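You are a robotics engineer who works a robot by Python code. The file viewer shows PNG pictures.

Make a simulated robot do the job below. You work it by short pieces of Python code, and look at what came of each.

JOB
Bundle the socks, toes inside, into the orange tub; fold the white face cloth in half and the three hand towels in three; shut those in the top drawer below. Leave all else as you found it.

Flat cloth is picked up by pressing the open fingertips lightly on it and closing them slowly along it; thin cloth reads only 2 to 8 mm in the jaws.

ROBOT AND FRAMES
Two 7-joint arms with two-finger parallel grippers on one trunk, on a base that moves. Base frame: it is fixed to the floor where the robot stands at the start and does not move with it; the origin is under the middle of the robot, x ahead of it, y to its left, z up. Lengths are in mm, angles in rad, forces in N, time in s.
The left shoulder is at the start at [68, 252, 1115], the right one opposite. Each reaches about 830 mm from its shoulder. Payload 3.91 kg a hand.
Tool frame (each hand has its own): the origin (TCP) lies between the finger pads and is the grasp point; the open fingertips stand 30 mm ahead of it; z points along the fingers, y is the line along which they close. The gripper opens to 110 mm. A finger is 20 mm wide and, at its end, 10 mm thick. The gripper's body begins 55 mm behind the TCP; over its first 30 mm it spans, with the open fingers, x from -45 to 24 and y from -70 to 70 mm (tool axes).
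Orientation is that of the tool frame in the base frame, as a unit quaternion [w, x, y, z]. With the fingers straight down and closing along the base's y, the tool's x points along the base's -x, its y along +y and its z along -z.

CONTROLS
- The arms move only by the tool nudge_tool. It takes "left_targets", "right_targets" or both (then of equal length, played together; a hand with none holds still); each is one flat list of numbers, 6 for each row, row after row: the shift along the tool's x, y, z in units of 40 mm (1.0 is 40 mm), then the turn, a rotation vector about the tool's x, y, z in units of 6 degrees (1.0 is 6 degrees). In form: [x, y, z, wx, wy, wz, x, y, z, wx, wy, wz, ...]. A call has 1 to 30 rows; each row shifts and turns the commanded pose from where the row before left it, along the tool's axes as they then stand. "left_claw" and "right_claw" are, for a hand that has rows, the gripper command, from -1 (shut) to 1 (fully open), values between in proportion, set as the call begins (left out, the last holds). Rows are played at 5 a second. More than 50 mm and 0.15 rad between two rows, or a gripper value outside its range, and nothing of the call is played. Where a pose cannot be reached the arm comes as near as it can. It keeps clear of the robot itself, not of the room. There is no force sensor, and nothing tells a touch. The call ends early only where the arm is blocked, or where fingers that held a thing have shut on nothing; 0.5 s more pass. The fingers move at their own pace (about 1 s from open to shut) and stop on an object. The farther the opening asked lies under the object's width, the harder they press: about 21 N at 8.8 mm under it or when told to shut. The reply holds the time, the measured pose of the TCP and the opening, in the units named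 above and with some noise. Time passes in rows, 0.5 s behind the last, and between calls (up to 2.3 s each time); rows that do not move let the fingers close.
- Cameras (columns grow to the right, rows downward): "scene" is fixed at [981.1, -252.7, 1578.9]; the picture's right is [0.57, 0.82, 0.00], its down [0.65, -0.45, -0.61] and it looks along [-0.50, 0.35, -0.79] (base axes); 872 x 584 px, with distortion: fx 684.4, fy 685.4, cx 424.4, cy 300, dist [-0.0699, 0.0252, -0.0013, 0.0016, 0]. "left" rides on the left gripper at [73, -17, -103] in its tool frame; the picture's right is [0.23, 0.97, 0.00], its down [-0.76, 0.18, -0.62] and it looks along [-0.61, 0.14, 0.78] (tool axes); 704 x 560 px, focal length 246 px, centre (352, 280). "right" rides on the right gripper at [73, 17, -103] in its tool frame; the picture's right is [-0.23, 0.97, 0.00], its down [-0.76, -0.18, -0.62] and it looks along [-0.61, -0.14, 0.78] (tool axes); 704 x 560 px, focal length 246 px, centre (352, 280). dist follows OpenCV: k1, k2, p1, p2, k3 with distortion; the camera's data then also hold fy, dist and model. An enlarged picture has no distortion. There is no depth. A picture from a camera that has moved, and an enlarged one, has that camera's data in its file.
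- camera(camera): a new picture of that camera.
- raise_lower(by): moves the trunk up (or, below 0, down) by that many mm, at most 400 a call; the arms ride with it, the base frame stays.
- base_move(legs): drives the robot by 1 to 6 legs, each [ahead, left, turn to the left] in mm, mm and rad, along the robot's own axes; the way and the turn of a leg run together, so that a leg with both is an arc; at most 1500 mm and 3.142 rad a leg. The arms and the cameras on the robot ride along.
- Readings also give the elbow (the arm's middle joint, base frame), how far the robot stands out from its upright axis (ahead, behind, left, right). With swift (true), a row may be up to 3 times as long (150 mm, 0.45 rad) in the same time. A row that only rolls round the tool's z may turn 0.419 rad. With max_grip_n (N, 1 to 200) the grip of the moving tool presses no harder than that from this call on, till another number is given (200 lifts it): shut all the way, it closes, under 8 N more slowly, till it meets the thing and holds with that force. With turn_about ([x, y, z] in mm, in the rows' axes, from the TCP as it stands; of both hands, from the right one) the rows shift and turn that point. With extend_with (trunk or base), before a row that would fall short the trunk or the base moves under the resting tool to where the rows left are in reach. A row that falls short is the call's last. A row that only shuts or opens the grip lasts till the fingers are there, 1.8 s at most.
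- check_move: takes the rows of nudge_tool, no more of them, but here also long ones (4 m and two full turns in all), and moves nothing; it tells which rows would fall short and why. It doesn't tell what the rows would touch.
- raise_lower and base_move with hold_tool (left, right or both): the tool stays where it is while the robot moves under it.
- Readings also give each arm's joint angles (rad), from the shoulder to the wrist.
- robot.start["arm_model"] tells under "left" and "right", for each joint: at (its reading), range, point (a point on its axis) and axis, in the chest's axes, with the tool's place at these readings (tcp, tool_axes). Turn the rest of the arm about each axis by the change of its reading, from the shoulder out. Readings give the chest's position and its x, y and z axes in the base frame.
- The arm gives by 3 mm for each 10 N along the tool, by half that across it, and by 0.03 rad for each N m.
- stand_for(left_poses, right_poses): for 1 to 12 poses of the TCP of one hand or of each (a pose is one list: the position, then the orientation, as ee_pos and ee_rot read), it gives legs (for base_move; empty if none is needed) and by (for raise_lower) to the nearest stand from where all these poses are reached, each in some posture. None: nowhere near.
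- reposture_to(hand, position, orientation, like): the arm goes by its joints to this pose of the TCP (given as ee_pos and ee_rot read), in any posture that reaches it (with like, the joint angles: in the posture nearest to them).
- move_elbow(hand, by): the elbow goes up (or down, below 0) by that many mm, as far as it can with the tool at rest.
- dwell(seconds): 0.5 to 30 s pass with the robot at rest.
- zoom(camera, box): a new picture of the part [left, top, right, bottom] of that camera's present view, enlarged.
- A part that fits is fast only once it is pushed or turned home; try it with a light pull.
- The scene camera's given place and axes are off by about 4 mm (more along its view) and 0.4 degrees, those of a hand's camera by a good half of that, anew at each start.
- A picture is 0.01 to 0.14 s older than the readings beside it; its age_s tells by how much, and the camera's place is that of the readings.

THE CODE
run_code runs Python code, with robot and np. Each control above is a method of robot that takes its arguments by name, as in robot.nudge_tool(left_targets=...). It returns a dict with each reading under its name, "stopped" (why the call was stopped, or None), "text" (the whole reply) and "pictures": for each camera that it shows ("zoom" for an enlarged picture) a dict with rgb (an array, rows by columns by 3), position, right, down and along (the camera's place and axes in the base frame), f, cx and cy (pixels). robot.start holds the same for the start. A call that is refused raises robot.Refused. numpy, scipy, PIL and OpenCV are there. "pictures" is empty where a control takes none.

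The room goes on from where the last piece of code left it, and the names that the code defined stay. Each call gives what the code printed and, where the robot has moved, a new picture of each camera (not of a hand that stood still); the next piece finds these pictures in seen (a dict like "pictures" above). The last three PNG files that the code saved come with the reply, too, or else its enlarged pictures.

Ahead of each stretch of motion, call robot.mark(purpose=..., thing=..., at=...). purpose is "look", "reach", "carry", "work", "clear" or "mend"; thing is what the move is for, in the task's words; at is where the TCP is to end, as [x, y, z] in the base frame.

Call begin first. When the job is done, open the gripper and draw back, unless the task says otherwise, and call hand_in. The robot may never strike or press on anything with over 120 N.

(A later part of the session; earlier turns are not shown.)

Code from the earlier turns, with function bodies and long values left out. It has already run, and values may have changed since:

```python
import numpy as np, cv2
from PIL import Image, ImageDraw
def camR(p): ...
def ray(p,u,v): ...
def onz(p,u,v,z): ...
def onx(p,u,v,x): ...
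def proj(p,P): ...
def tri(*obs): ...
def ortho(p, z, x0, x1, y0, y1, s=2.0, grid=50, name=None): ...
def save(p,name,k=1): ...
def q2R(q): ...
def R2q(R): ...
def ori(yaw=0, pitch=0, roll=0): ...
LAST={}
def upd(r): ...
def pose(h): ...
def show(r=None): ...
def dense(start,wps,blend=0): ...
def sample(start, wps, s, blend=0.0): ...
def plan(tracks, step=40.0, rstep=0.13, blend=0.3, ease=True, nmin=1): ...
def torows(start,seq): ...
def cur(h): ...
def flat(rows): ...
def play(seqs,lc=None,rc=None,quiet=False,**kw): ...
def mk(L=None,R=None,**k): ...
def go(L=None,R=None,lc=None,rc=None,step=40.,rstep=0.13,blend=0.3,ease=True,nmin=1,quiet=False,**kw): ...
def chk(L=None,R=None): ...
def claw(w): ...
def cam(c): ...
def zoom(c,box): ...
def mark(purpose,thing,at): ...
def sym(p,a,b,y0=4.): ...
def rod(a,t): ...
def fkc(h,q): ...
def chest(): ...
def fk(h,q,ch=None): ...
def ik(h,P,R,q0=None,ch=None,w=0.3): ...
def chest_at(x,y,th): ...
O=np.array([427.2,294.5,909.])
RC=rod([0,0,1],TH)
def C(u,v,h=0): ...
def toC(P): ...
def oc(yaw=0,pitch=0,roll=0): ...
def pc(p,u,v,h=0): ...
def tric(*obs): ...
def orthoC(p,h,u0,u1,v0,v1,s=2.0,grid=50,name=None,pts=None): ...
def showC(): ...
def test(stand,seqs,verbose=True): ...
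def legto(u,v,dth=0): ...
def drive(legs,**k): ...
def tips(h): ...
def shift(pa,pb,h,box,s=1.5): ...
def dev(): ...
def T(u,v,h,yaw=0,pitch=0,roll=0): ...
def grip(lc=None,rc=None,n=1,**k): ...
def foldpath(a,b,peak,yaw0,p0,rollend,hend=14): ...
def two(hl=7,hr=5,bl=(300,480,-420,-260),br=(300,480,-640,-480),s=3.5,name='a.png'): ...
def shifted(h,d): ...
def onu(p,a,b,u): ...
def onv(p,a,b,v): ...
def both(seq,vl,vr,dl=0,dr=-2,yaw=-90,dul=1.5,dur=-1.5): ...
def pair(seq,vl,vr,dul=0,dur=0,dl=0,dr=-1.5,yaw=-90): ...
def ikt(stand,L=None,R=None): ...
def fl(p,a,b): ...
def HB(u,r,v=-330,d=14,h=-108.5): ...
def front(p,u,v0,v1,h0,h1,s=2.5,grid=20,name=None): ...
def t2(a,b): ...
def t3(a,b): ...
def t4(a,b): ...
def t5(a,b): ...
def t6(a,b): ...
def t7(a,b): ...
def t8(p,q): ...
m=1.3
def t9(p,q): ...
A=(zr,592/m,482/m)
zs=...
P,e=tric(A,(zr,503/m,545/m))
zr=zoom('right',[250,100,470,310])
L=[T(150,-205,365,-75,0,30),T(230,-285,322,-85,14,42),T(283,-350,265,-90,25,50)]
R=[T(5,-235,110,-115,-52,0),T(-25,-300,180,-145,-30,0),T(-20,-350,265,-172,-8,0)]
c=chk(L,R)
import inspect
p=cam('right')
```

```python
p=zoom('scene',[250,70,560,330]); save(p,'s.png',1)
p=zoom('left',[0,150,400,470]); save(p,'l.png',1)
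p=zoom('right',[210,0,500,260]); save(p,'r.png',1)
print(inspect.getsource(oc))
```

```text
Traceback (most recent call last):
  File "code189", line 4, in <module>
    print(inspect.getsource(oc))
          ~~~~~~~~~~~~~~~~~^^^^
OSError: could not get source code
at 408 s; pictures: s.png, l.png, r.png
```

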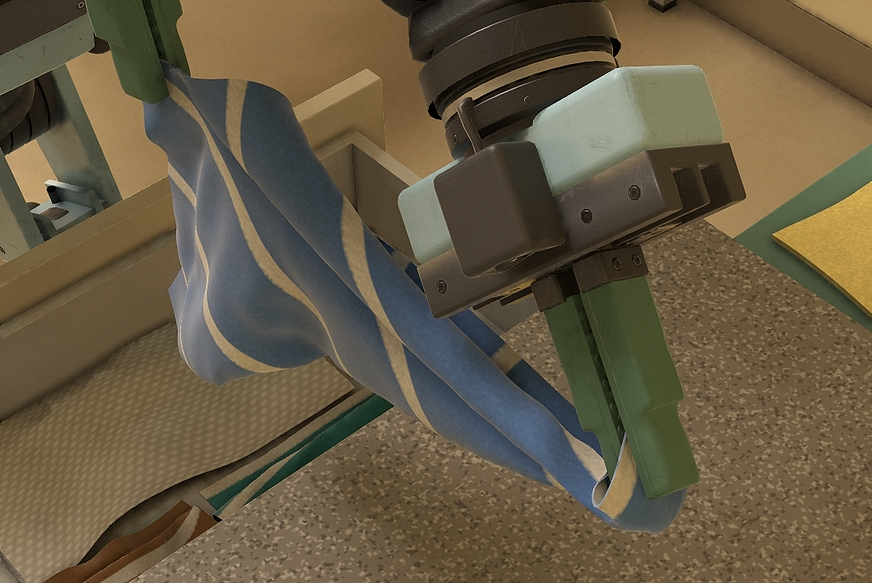

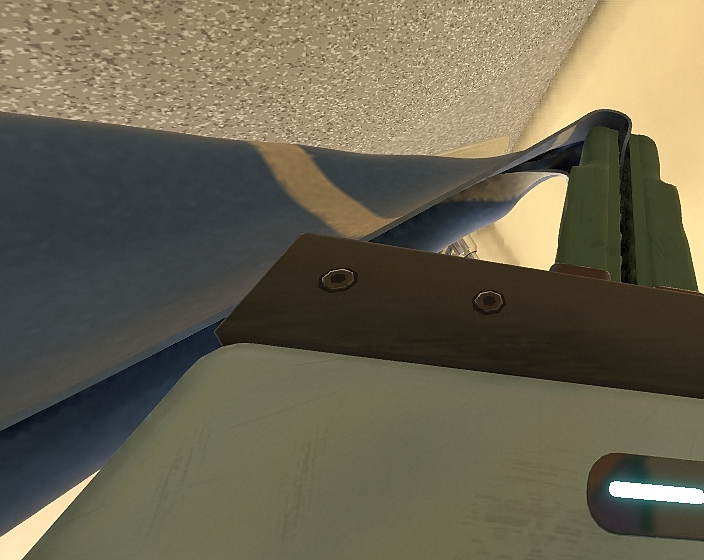

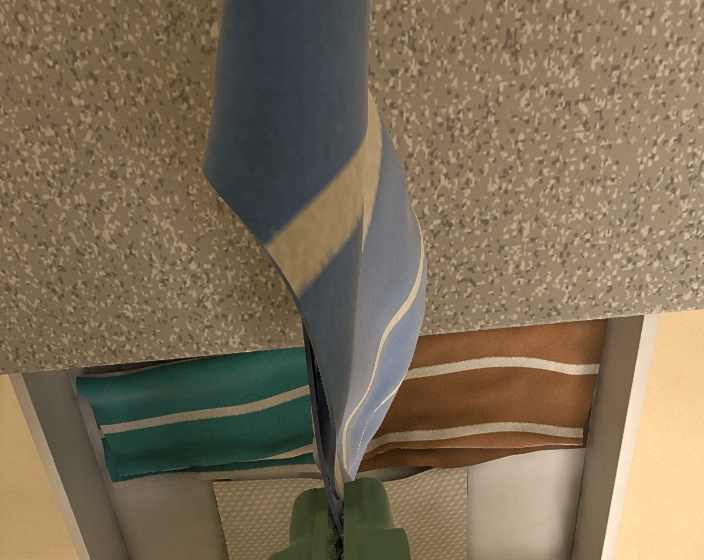

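```python
def side(p,v,u0,u1,h0,h1,s=2.5,grid=20,name=None):
    W=int((u1-u0)*s); H=int((h1-h0)*s)
    uu,hh=np.meshgrid(u0+np.arange(W)/s,h1-np.arange(H)/s)
    P=O+np.stack([uu.ravel(),np.full(uu.size,v),hh.ravel()],1)@RC.T
    uv=proj(p,P)
    im=Image.fromarray(cv2.remap(p['rgb'],uv[:,0].reshape(H,W).astype('f4'),uv[:,1].reshape(H,W).astype('f4'),cv2.INTER_CUBIC)); d=ImageDraw.Draw(im,'RGBA')
    for u in range(int(np.ceil(u0/grid)*grid),int(u1),grid): d.line([((u-u0)*s,0),((u-u0)*s,H)],fill=(255,255,255,50)); d.text(((u-u0)*s+2,2),str(u),fill=(0,255,255,255))
    for h in range(int(np.ceil(h0/grid)*grid),int(h1),grid): d.line([(0,(h1-h)*s),(W,(h1-h)*s)],fill=(255,255,255,50)); d.text((2,(h1-h)*s-11),str(h),fill=(0,255,255,255))
    if name: im.save(name)
    return im
p=zoom('scene',[250,70,560,330]); side(p,-355,-80,340,40,340,s=2.5,name='a.png')
p=zoom('scene',[260,80,405,250]); save(p,'s.png',1)
p=zoom('scene',[385,195,535,320]); save(p,'r.png',1)
```

```text
at 408 s; pictures: a.png, s.png, r.png
```

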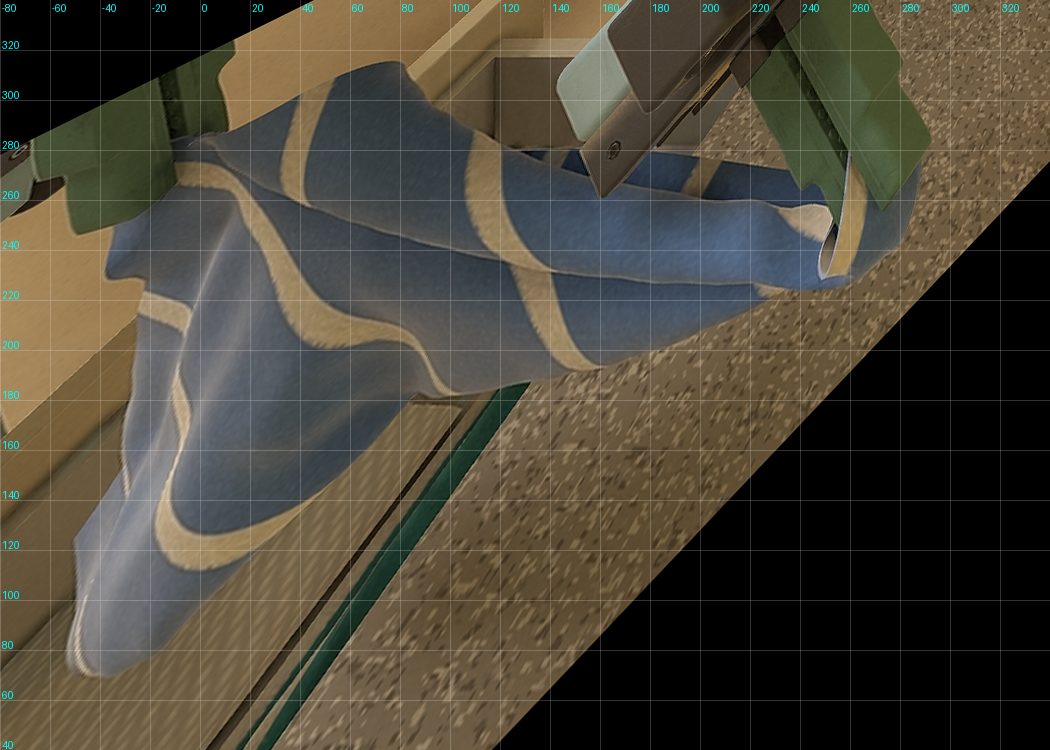

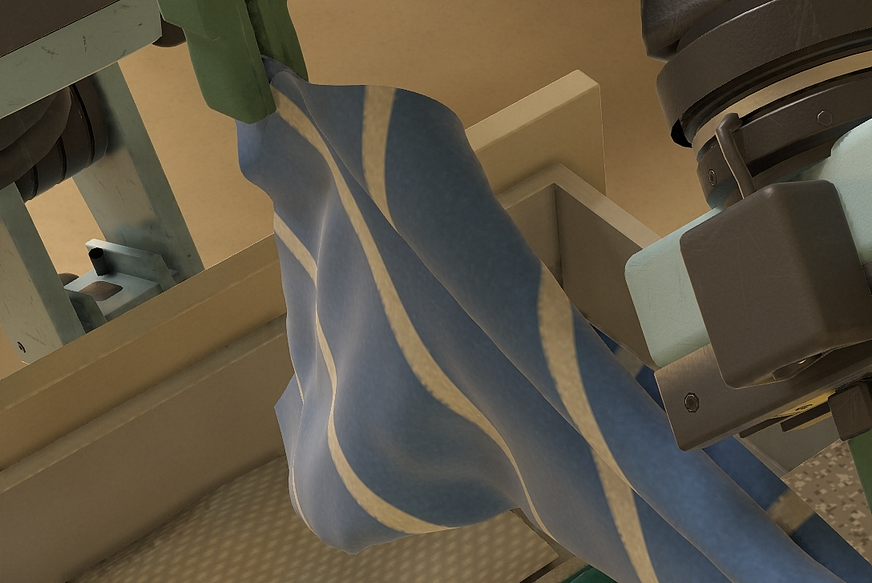

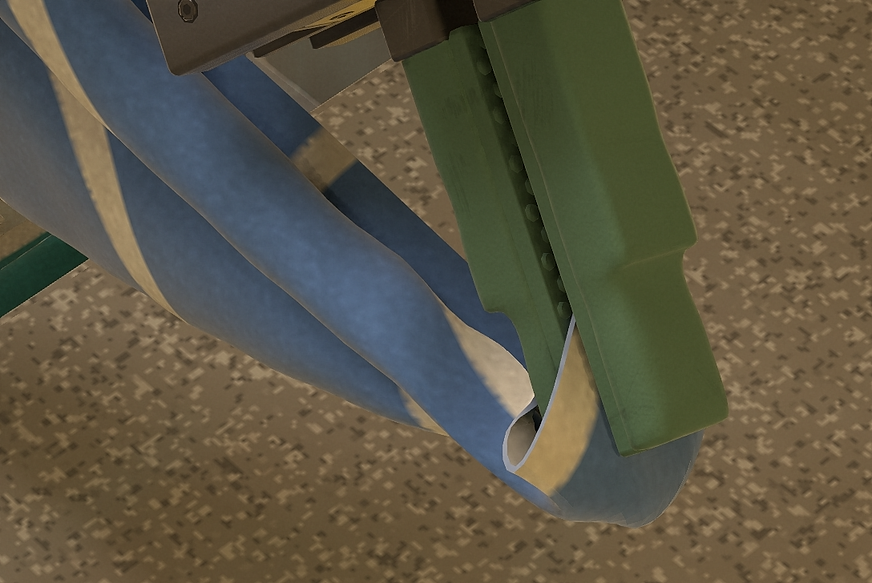

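```python
def bright(p,g=0.6,name='a.png'):
    a=(255*(p['rgb']/255.)**g).astype('u1'); Image.fromarray(a).save(name)
p=zoom('right',[290,120,410,260]); bright(p,0.55,'r.png')
p=zoom('left',[200,190,400,330]); bright(p,0.55,'l.png')
p=zoom('left',[0,190,260,470]); bright(p,0.5,'a.png')
```

```text
at 408 s; pictures: r.png, l.png, a.png
```

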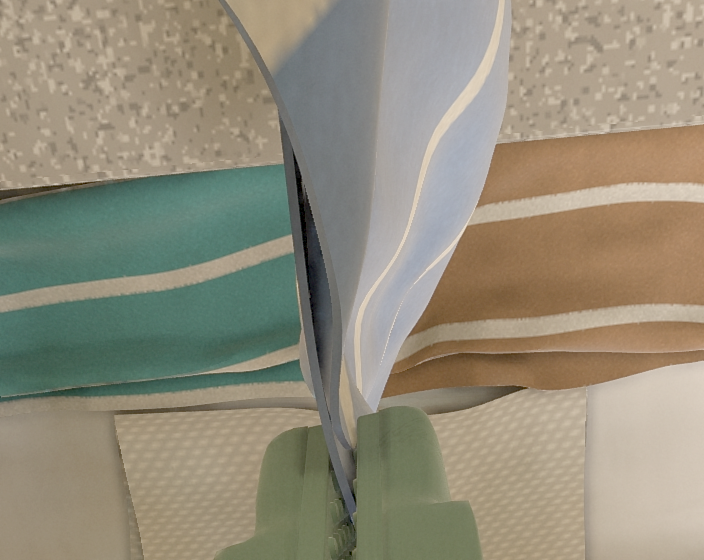

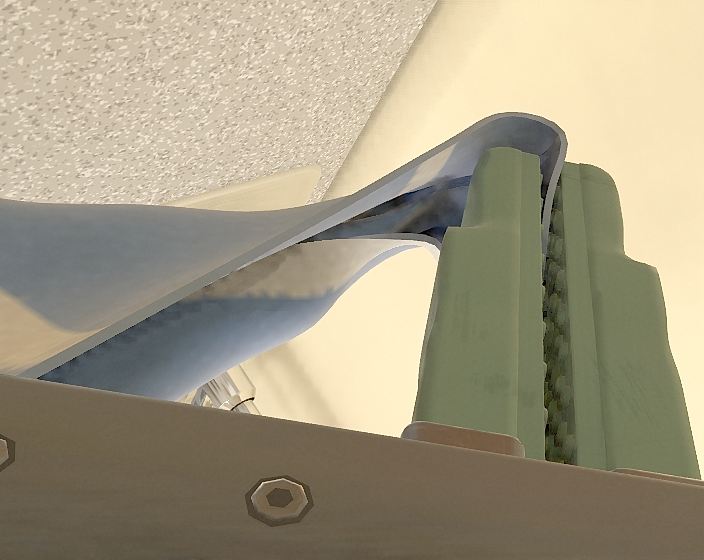

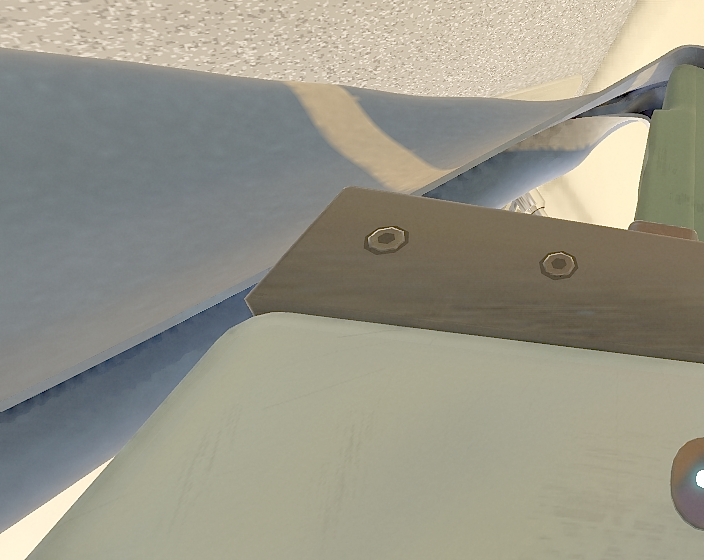

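```python
def ray(p,x,y):
    d=np.array(p['along'])+np.array(p['right'])*(x-p['cx'])/p['f']+np.array(p['down'])*(y-p['cy'])/p['f']
    return np.array(p['position']),d/np.linalg.norm(d)
def intool(p,x,y,h,axis,val):
    o,d=ray(p,x,y); P,R=pose(h); o=R.inv().apply(o-P); d=R.inv().apply(d)
    t=(val-o[axis])/d[axis]; return (o+t*d).round(1)
p=zoom('right',[290,120,410,260])
for n,(x,y) in dict(A=(355,520),B=(352,455),tip=(358,418),step=(450,502),A2=(330,440),B2=(335,420)).items(): print(n,intool(p,x,y,'right',0,10))
p=zoom('scene',[255,75,325,145]); bright(p,0.6,'s.png')
p2=zoom('right',[325,205,375,265]); bright(p2,0.55,'r.png')
for h in ['left','right']:
    print(h,np.round(LAST[h+' joint angles'] if h+' joint angles' in LAST else 0,2))
print([k for k in LAST if k not in('text','pictures')])
print([ (np.round(j['range'],2).tolist()) for j in robot.start['arm_model']['right']['joints']] if 'joints' in robot.start['arm_model']['right'] else robot.start['arm_model']['right'])
```

```text
A [10.   1.4  2.9]
B [10.   0.9 20.2]
tip [10.   1.7 31.4]
step [10.  13.4  2.6]
A2 [10.  -2.4 26.2]
B2 [10.  -1.8 32.4]
left 0
right 0
['stopped', 't', 'left_ee_pos', 'left_ee_rot', 'left_gripper_width', 'left_joint angles', 'left_elbow', 'right_ee_pos', 'right_ee_rot', 'right_gripper_width', 'right_joint angles', 'right_elbow', 'trunk travel left (down, up)', 'robot x, y, heading', 'stands out', 'chest position', 'chest axes', 'arm_model', "right joints allow a turn about the tool's z of", "left joints allow a turn about the tool's z of", 'taken', 'stopped in row 9 (right hand)']
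{'at': [2.38988, 0.65904, -1.47288, 2.03453, -1.2158, 1.71199, -1.7284], 'range': [[-1.15192, 2.96706], [-0.40143, 2.56563], [-2.56563, 2.56563], [0.03491, 2.51327], [-2.86234, 2.86234], [-2.00713, 2.00713], [-3.00197, 3.00197]], 'point': [[20.0, -182.0, 0.0], [20.0, -252.0, 0.0], [73.9, -313.1, 57.7], [210.0, -432.2, 207.6], [235.7, -342.0, 249.5], [249.7, -137.7, 291.2], [276.3, -137.6, 243.1]], 'axis': [[0.0, -1.0, 0.0], [0.7305, 0.0, -0.6829], [0.5399, -0.6123, 0.5775], [-0.7679, -0.0773, 0.6359], [0.0668, 0.9776, 0.1995], [-0.8643, 0.1566, -0.478], [0.4842, 0.0015, -0.8749]], 'slides': [False, False, False, False, False, False, False], 'tcp': [341.7, -137.4, 125.0], 'tool_axes': [[-0.8749, -0.0003, -0.4842], [-0.001, 1.0, 0.0012], [0.4842, 0.0015, -0.8749]]}
at 408 s; pictures: s.png, r.png
```

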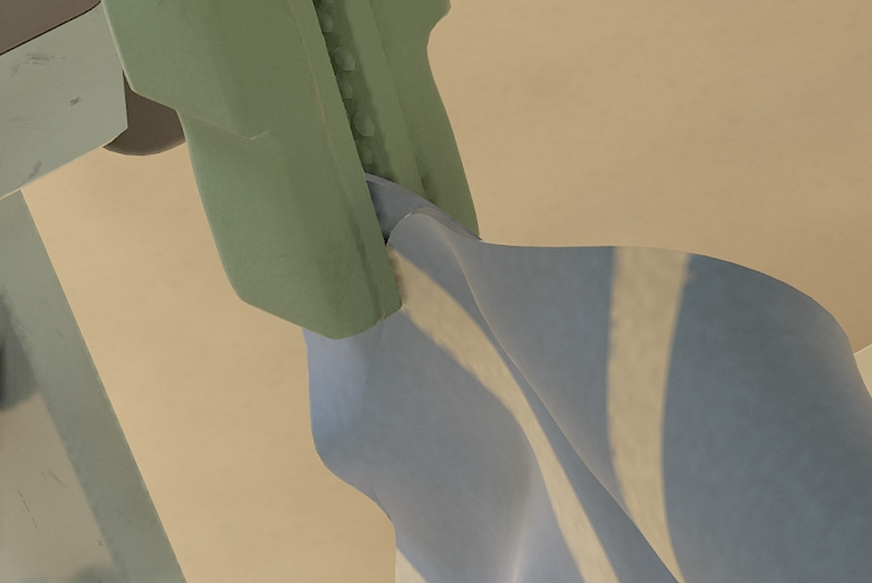

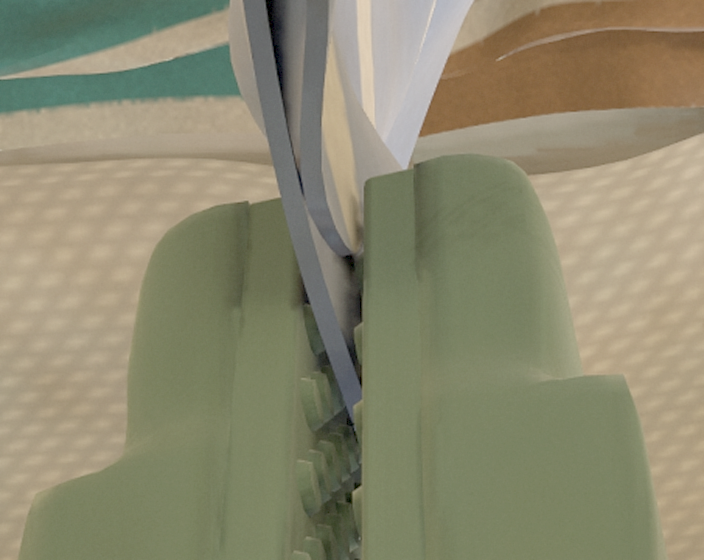

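```python
Rr=[T(45,-356,215,-172,-5,-8),T(55,-425,115,-172,0,-27),T(55,-495,40,-172,0,-43),T(55,-530,15,-172,0,-48)]
Ll=[T(279,-352,235,-90,25,50),T(274,-375,160,-90,25,50),T(268,-395,105,-90,25,50),T(265,-402,88,-90,25,50)]
c=chk(Ll,Rr); print(c['text'][:600])
P,R=Rr[-1]; print((R.as_matrix().T@RC).round(2))
print(np.round(LAST['left_joint angles'],2),np.round(LAST['right_joint angles'],2))
```

```text
every row is in reach
every row is in reach
[[ 0.99  0.14  0.  ]
 [ 0.09 -0.66 -0.74]
 [-0.1   0.74 -0.67]]
[ 2.1   0.03 -1.96  0.95  1.36 -0.68 -0.16] [ 2.48  0.3  -1.93  1.72 -1.08  1.31  1.13]
at 408 s; pictures: scene
```

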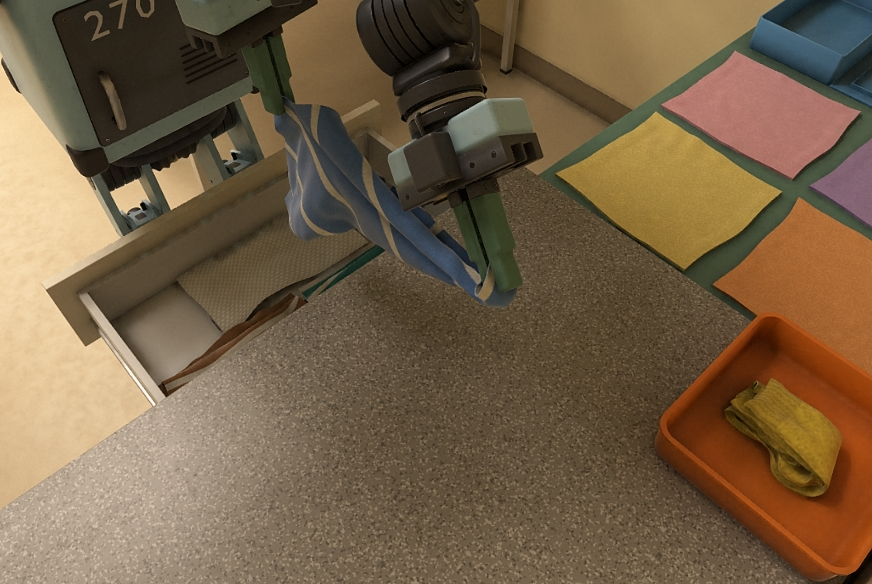

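```python
mark('mend','blue hand towel',Rr[-1][0])
r=go(Ll,Rr,step=32); print(dev())
p=zoom('right',[270,110,430,270]); bright(p,0.6,'r.png')
p=zoom('scene',[150,200,560,480]); save(p,'s.png',1)
```

```text
left [ 720.5  -63.7 1016.5] z [ 0.8  -0.16 -0.58] y [0.59 0.41 0.7 ] w 2.0 q [1.812, -0.145, -2.101, 0.822, 0.979, -0.541, 0.229] elb [338.0, 146.0, 1227.2]
right [ 558.  -243.9  943.9] z [-0.2   0.72 -0.67] y [ 0.18 -0.64 -0.75] w 2.2 q [1.571, 0.831, -1.724, 1.265, -0.71, 1.103, -0.07] elb [339.9, -516.3, 1177.8]
t 410.8 stopped None base [16.9, -80.0, 0.134] chest [19.8, -77.0, 1242.1] trunk [-490.0, 24.0]
{'left': array([ 0.2, -0.7,  2. ]), 'right': array([-1.3,  0.9, -0.2])}
at 411 s; pictures: scene, right, left, r.png, s.png
```

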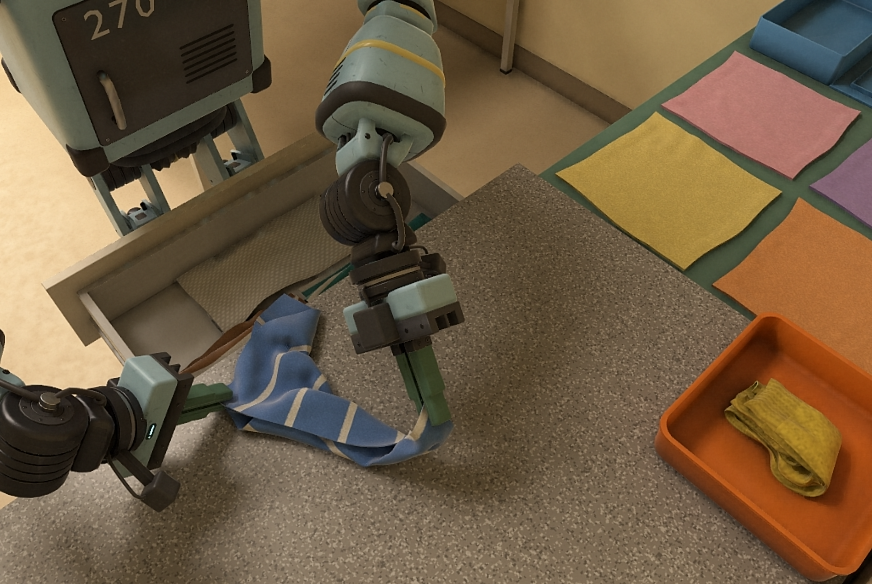

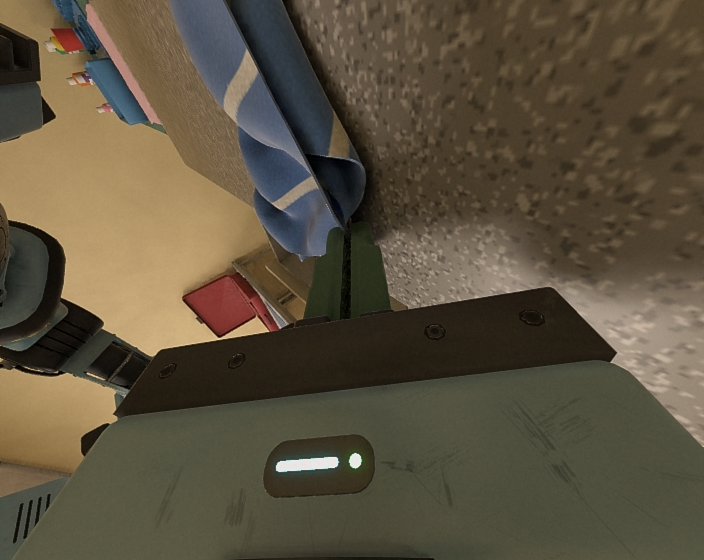

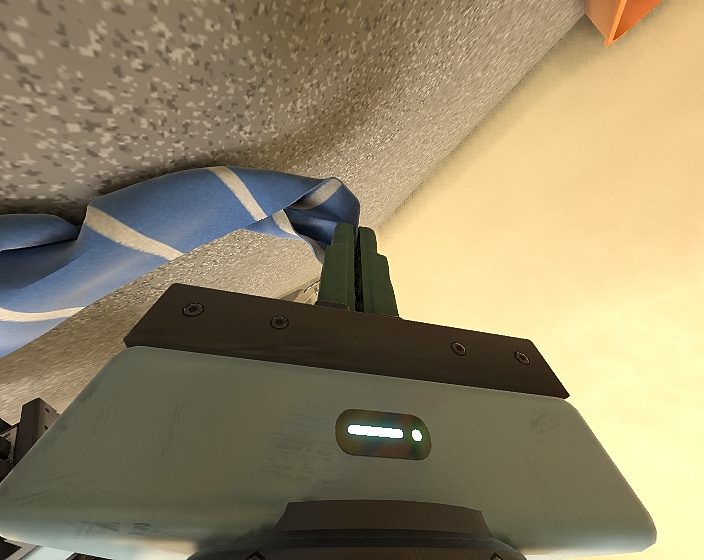

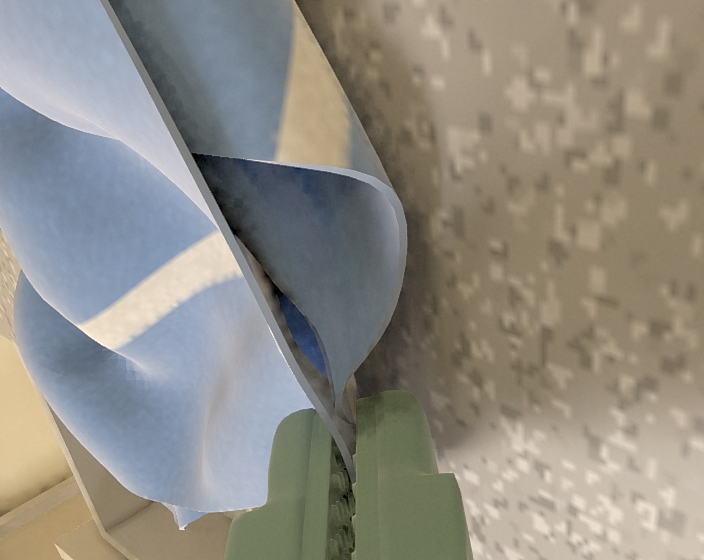

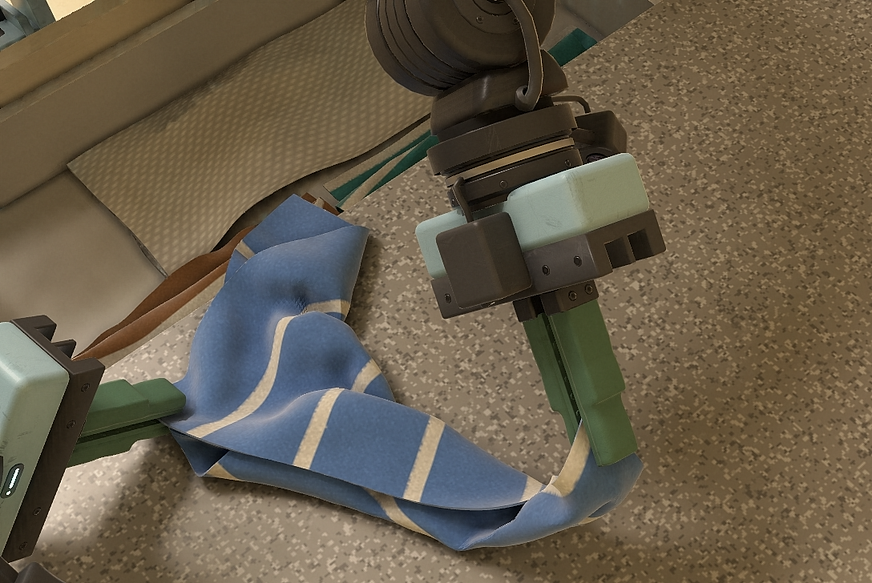

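```python
grip(rc=claw(15)); print(dev())
p=zoom('right',[290,150,410,270]); bright(p,0.6,'r.png')
p=zoom('scene',[185,340,305,440]); bright(p,0.7,'s.png')
```

```text
grip 2.0 15.2 None 411.4
{'left': array([ 0.1, -0.9,  2.2]), 'right': array([-1.2,  0.9,  0.2])}
at 411 s; pictures: scene, right, r.png, s.png
```

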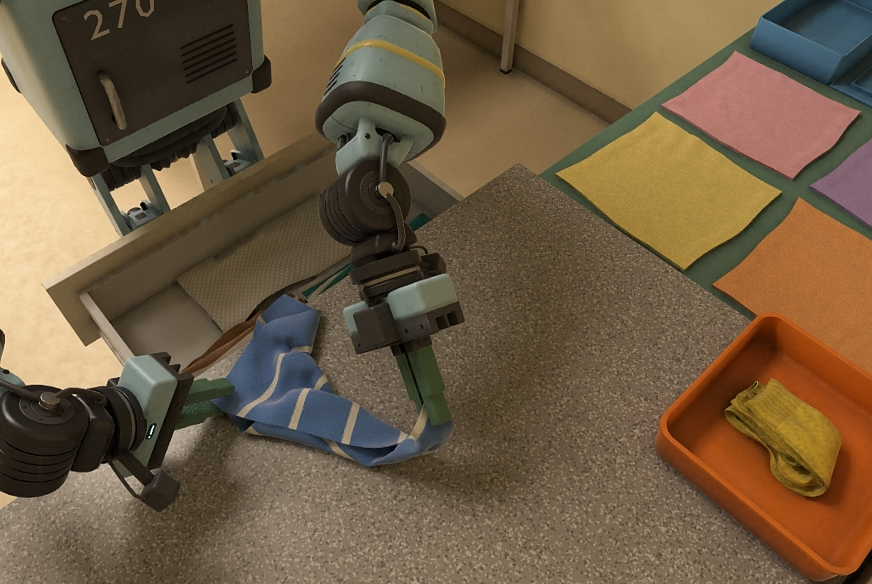

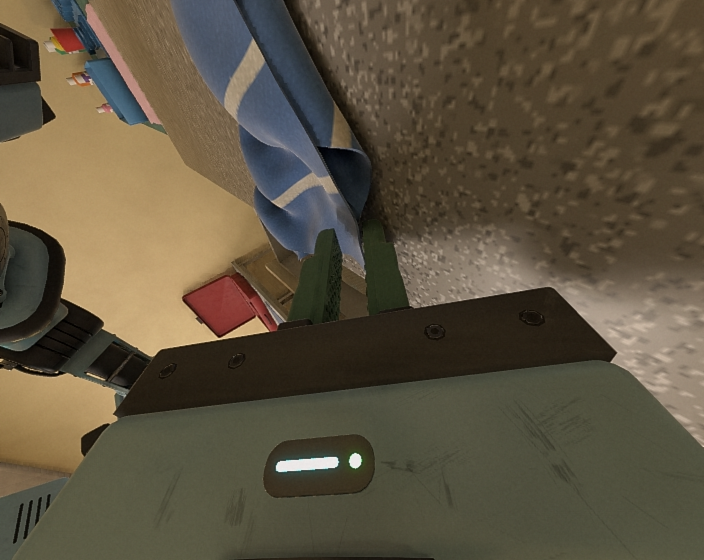

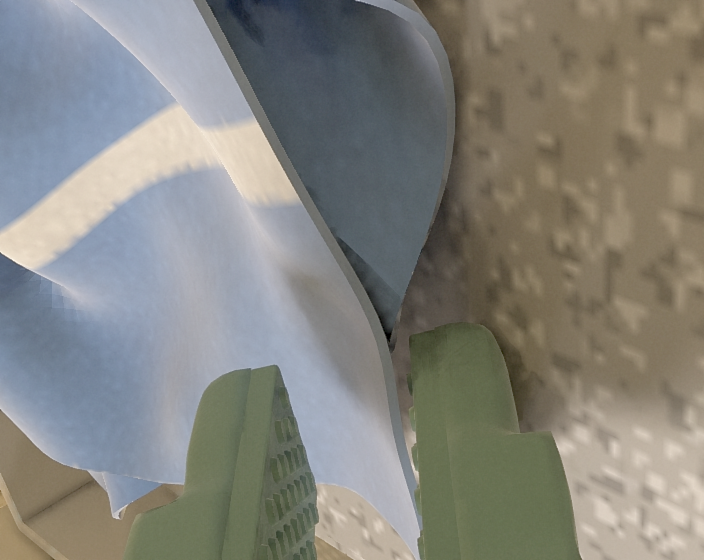

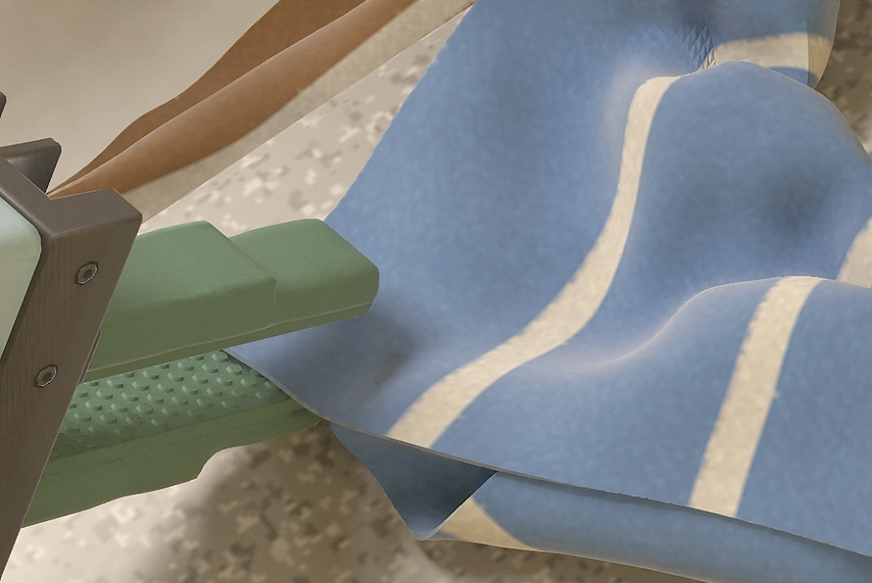

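```python
G=T(55,-538,15,-172,0,-48)
mark('mend','blue hand towel',G[0])
go(R=[G],nmin=2,quiet=True)
grip(rc=-1,max_grip_n=20); print(dev())
p=zoom('right',[290,160,410,280]); bright(p,0.6,'r.png')
p=zoom('scene',[185,340,305,440]); bright(p,0.7,'s.png')
```

```text
grip 2.0 1.8 None 413.4
{'left': array([ 0.2, -0.9,  2.3]), 'right': array([-0.1,  1.6,  0.3])}
at 413 s; pictures: scene, right, r.png, s.png
```

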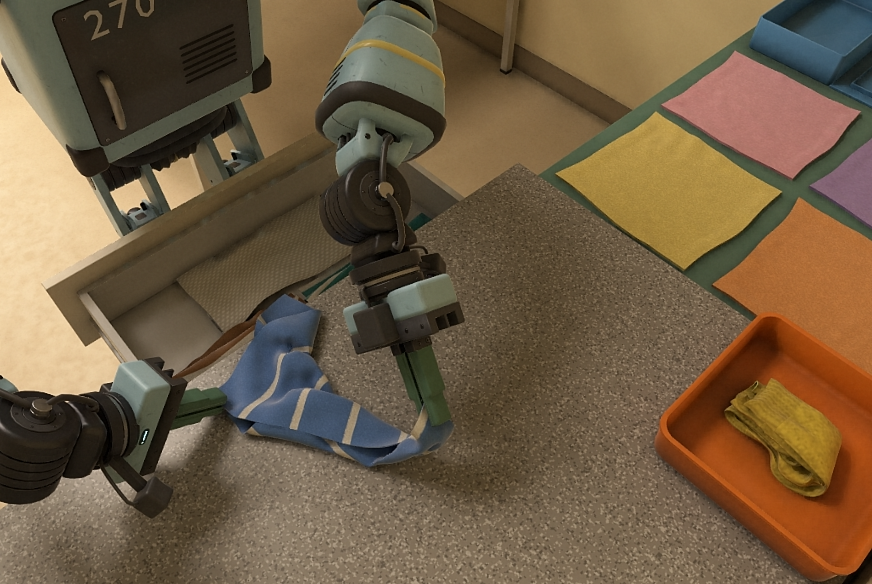

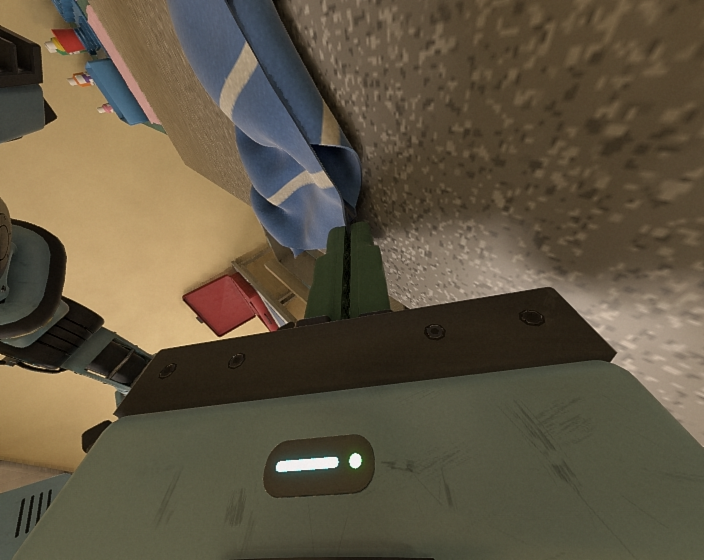

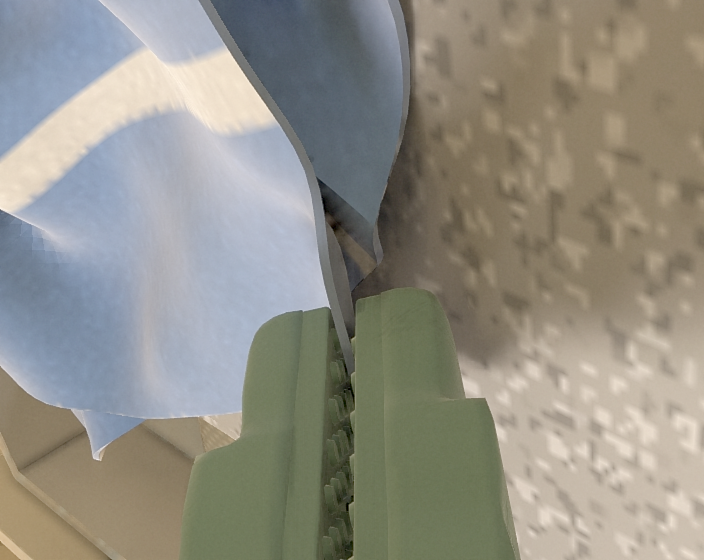

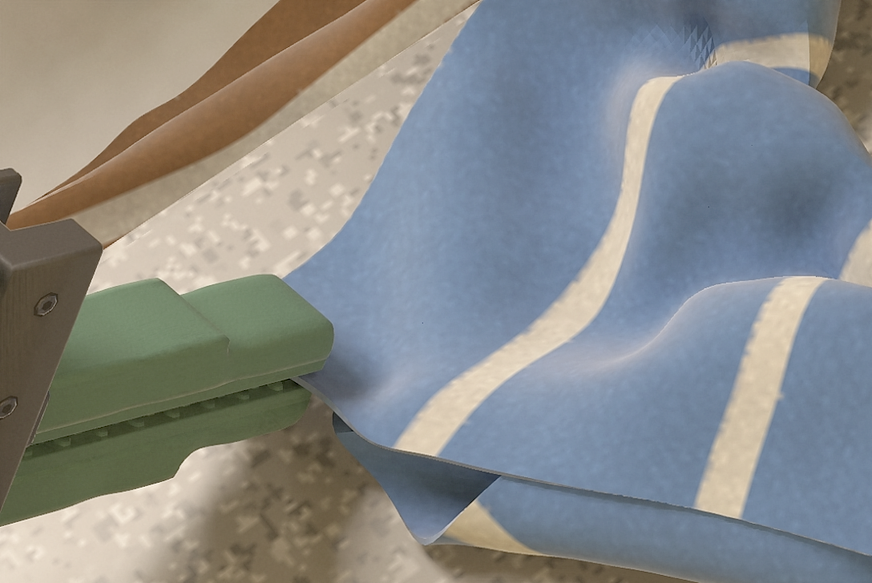

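```python
Rr=[T(48,-525,45,-172,-3,-42),T(15,-455,150,-174,-14,-20),T(-12,-400,235,-176,-22,-3),T(-20,-385,268,-176,-24,0)]
Ll=[T(267,-400,105,-90,25,50),T(272,-392,175,-90,25,50),T(277,-386,240,-90,25,50),T(279,-385,269,-90,25,50)]
c=chk(Ll,Rr); print(c['text'][:400])
if c['text'].count('every row')>=1 and 'short' not in c['text']:
    mark('mend','blue hand towel',Rr[-1][0])
    r=go(Ll,Rr,step=40); print(dev())
    p=zoom('scene',[200,60,600,400]); save(p,'s.png',1)
```

```text
every row is in reach
every row is in reach
left [ 731.9  -44.4 1197.3] z [ 0.8  -0.16 -0.58] y [0.59 0.41 0.69] w 2.0 q [2.079, -0.073, -1.929, 0.838, 1.389, -0.71, -0.195] elb [329.0, 165.9, 1319.1]
right [ 447.5  -91.1 1204.5] z [ 0.4   0.09 -0.91] y [ 0.2  -0.98 -0.  ] w 1.8 q [2.505, 0.447, -1.902, 2.007, -1.408, 1.248, 1.429] elb [330.0, -409.0, 1433.1]
t 415.9 stopped None base [16.9, -80.1, 0.134] chest [20.0, -77.3, 1242.0] trunk [-490.0, 24.0]
{'left': array([ 0.1, -0.1,  1.8]), 'right': array([0.2, 1. , 0.1])}
at 416 s; pictures: scene, right, left, s.png
```

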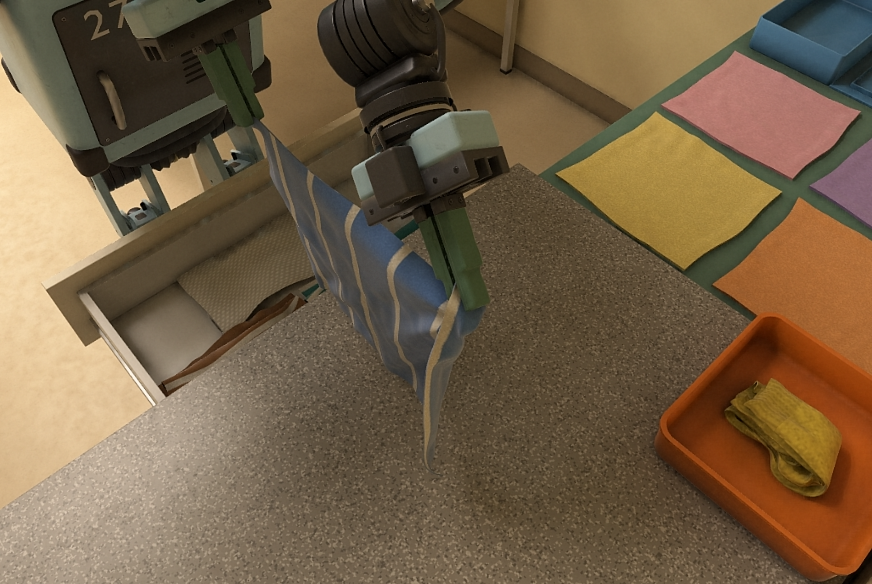

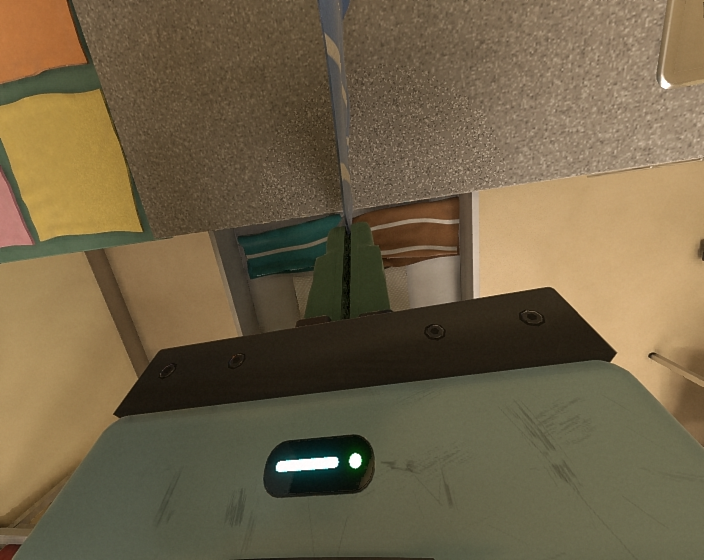

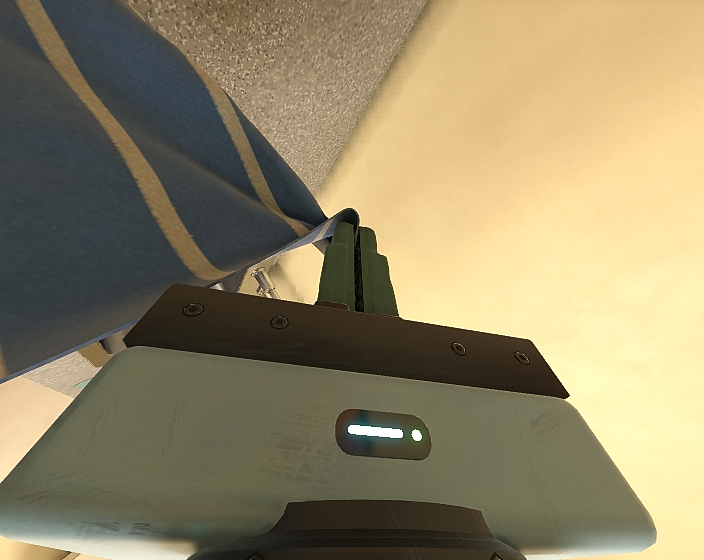

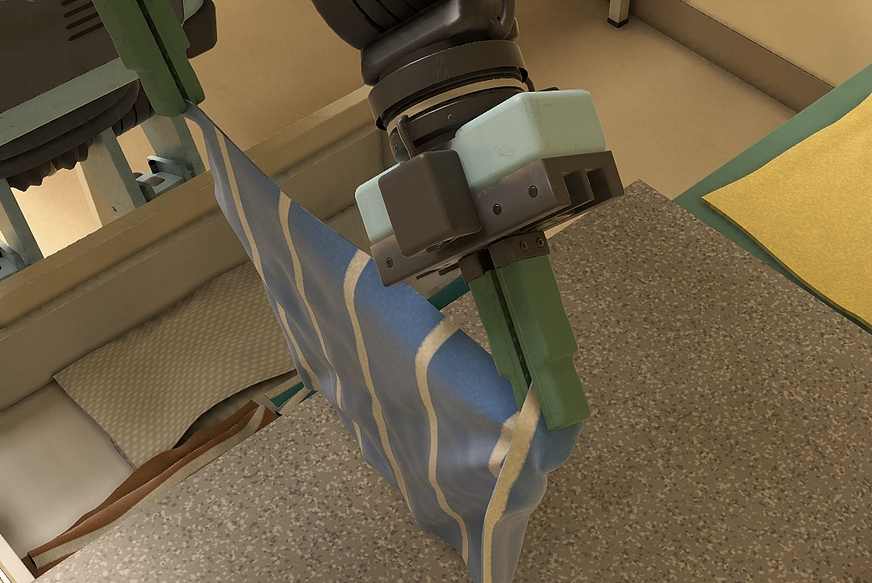

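```python
p=zoom('scene',[220,100,540,490]); side(p,-385,-80,380,-20,320,s=2.2,name='a.png')
p=zoom('scene',[380,260,520,480]); bright(p,0.75,'s.png')
```

```text
at 419 s; pictures: a.png, s.png
```

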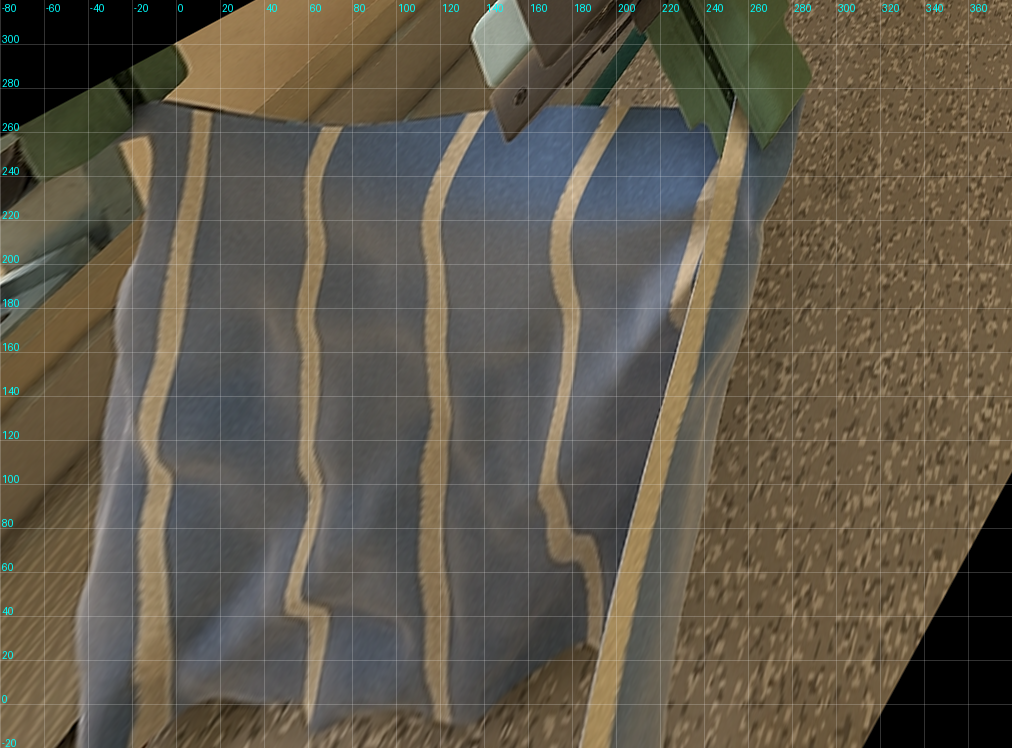

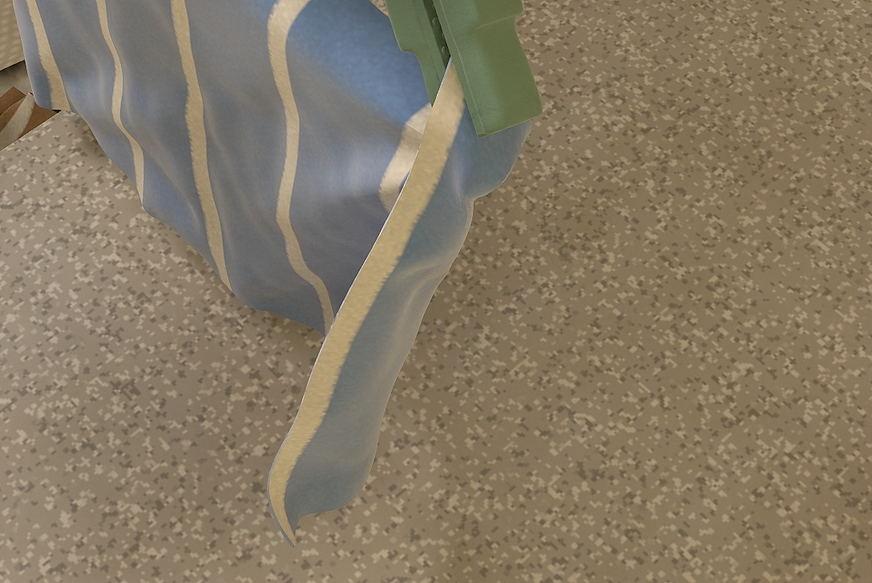

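```python
seq=[(-362,243),(-300,192),(-225,125),(-160,58),(-125,19)]
ul=[280,283,287,290,292]; ur=[-19,-17,-14,-11,-9]; rl=[50,49,47,45,44]; pl=[25,22,18,14,12]
Ll=[T(a,v,h,-90,p_,r_) for (v,h),a,r_,p_ in zip(seq,ul,rl,pl)]
Rr=[T(a,v,h-dh,-176,p_,r_) for (v,h),a,dh,p_,r_ in zip(seq,ur,[1,2,4,7,9],[-24,-23,-21,-19,-18],[0,2,4,6,6])]
c=chk(Ll,Rr); print(c['text'][:600])
```

```text
right hand would fall short: row 5 (row 5: the arm would meet the robot's body; short by 36.0 mm and 0.0 rad; no clear posture reaches the last pose from here; it does with the base 71.0 mm ahead and 71.0 to the left; it does with the tool turned by [0.244, 0.052, 0.087] rad about the base axes; with extend_with the robot looks for a place from which the rows are in reach)
right hand would fall short: row 5 (row 5: the arm would meet the robot's body; short by 36.0 mm and 0.0 rad; no clear posture reaches the last pose from here; it does with the base 71.0 mm ahead and 71.0 to the left; it does with the tool turned by [0.244, 0.052, 0.087] rad about the base axes; with extend_with the robot looks for a place from which the rows are in reach)
at 421 s; pictures: scene
```

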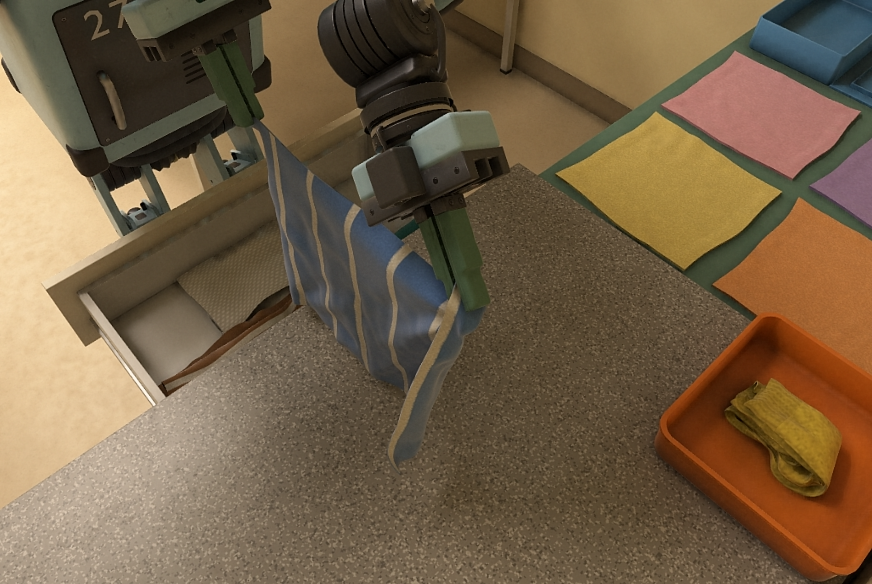

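```python
seq=[(-360,246),(-300,196),(-228,128),(-165,60),(-132,19)]
Ll=[T(a,v,h,-90,p_,r_) for (v,h),a,r_,p_ in zip(seq,ul,rl,[25,23,21,19,18])]
Rr=[T(a,v,h-dh,-176,p_,r_) for (v,h),a,dh,p_,r_ in zip(seq,ur,[1,2,4,7,9],[-24,-22,-19,-16,-15],[-1,-5,-10,-15,-18])]
c=chk(Ll,Rr); print(c['text'][:600])
if 'short' not in c['text']:
    mark('mend','blue hand towel',Rr[-1][0])
    r=go(Ll,Rr,step=34); print(dev())
    p=cam('scene'); orthoC(p,2,-80,400,-460,-40,s=2,grid=50,name='a.png')
```

```text
every row is in reach
every row is in reach
left [712.3 206.1 949.4] z [ 0.72 -0.13 -0.68] y [0.68 0.32 0.66] w 2.0 q [1.758, 0.368, -2.107, 0.97, 1.34, -0.337, -0.461] elb [308.1, 312.9, 1208.9]
right [430.2 153.7 948. ] z [ 0.18  0.35 -0.92] y [ 0.27 -0.91 -0.3 ] w 1.8 q [1.868, -0.182, -2.021, 1.365, -1.682, 0.799, 1.548] elb [381.0, -195.1, 1247.1]
t 423.4 stopped None base [17.0, -80.1, 0.134] chest [19.9, -77.3, 1242.1] trunk [-490.0, 24.0]
{'left': array([-0.6, -0.8,  0.9]), 'right': array([-0.3,  1.9,  1.4])}
at 423 s; pictures: scene, right, left, a.png
```

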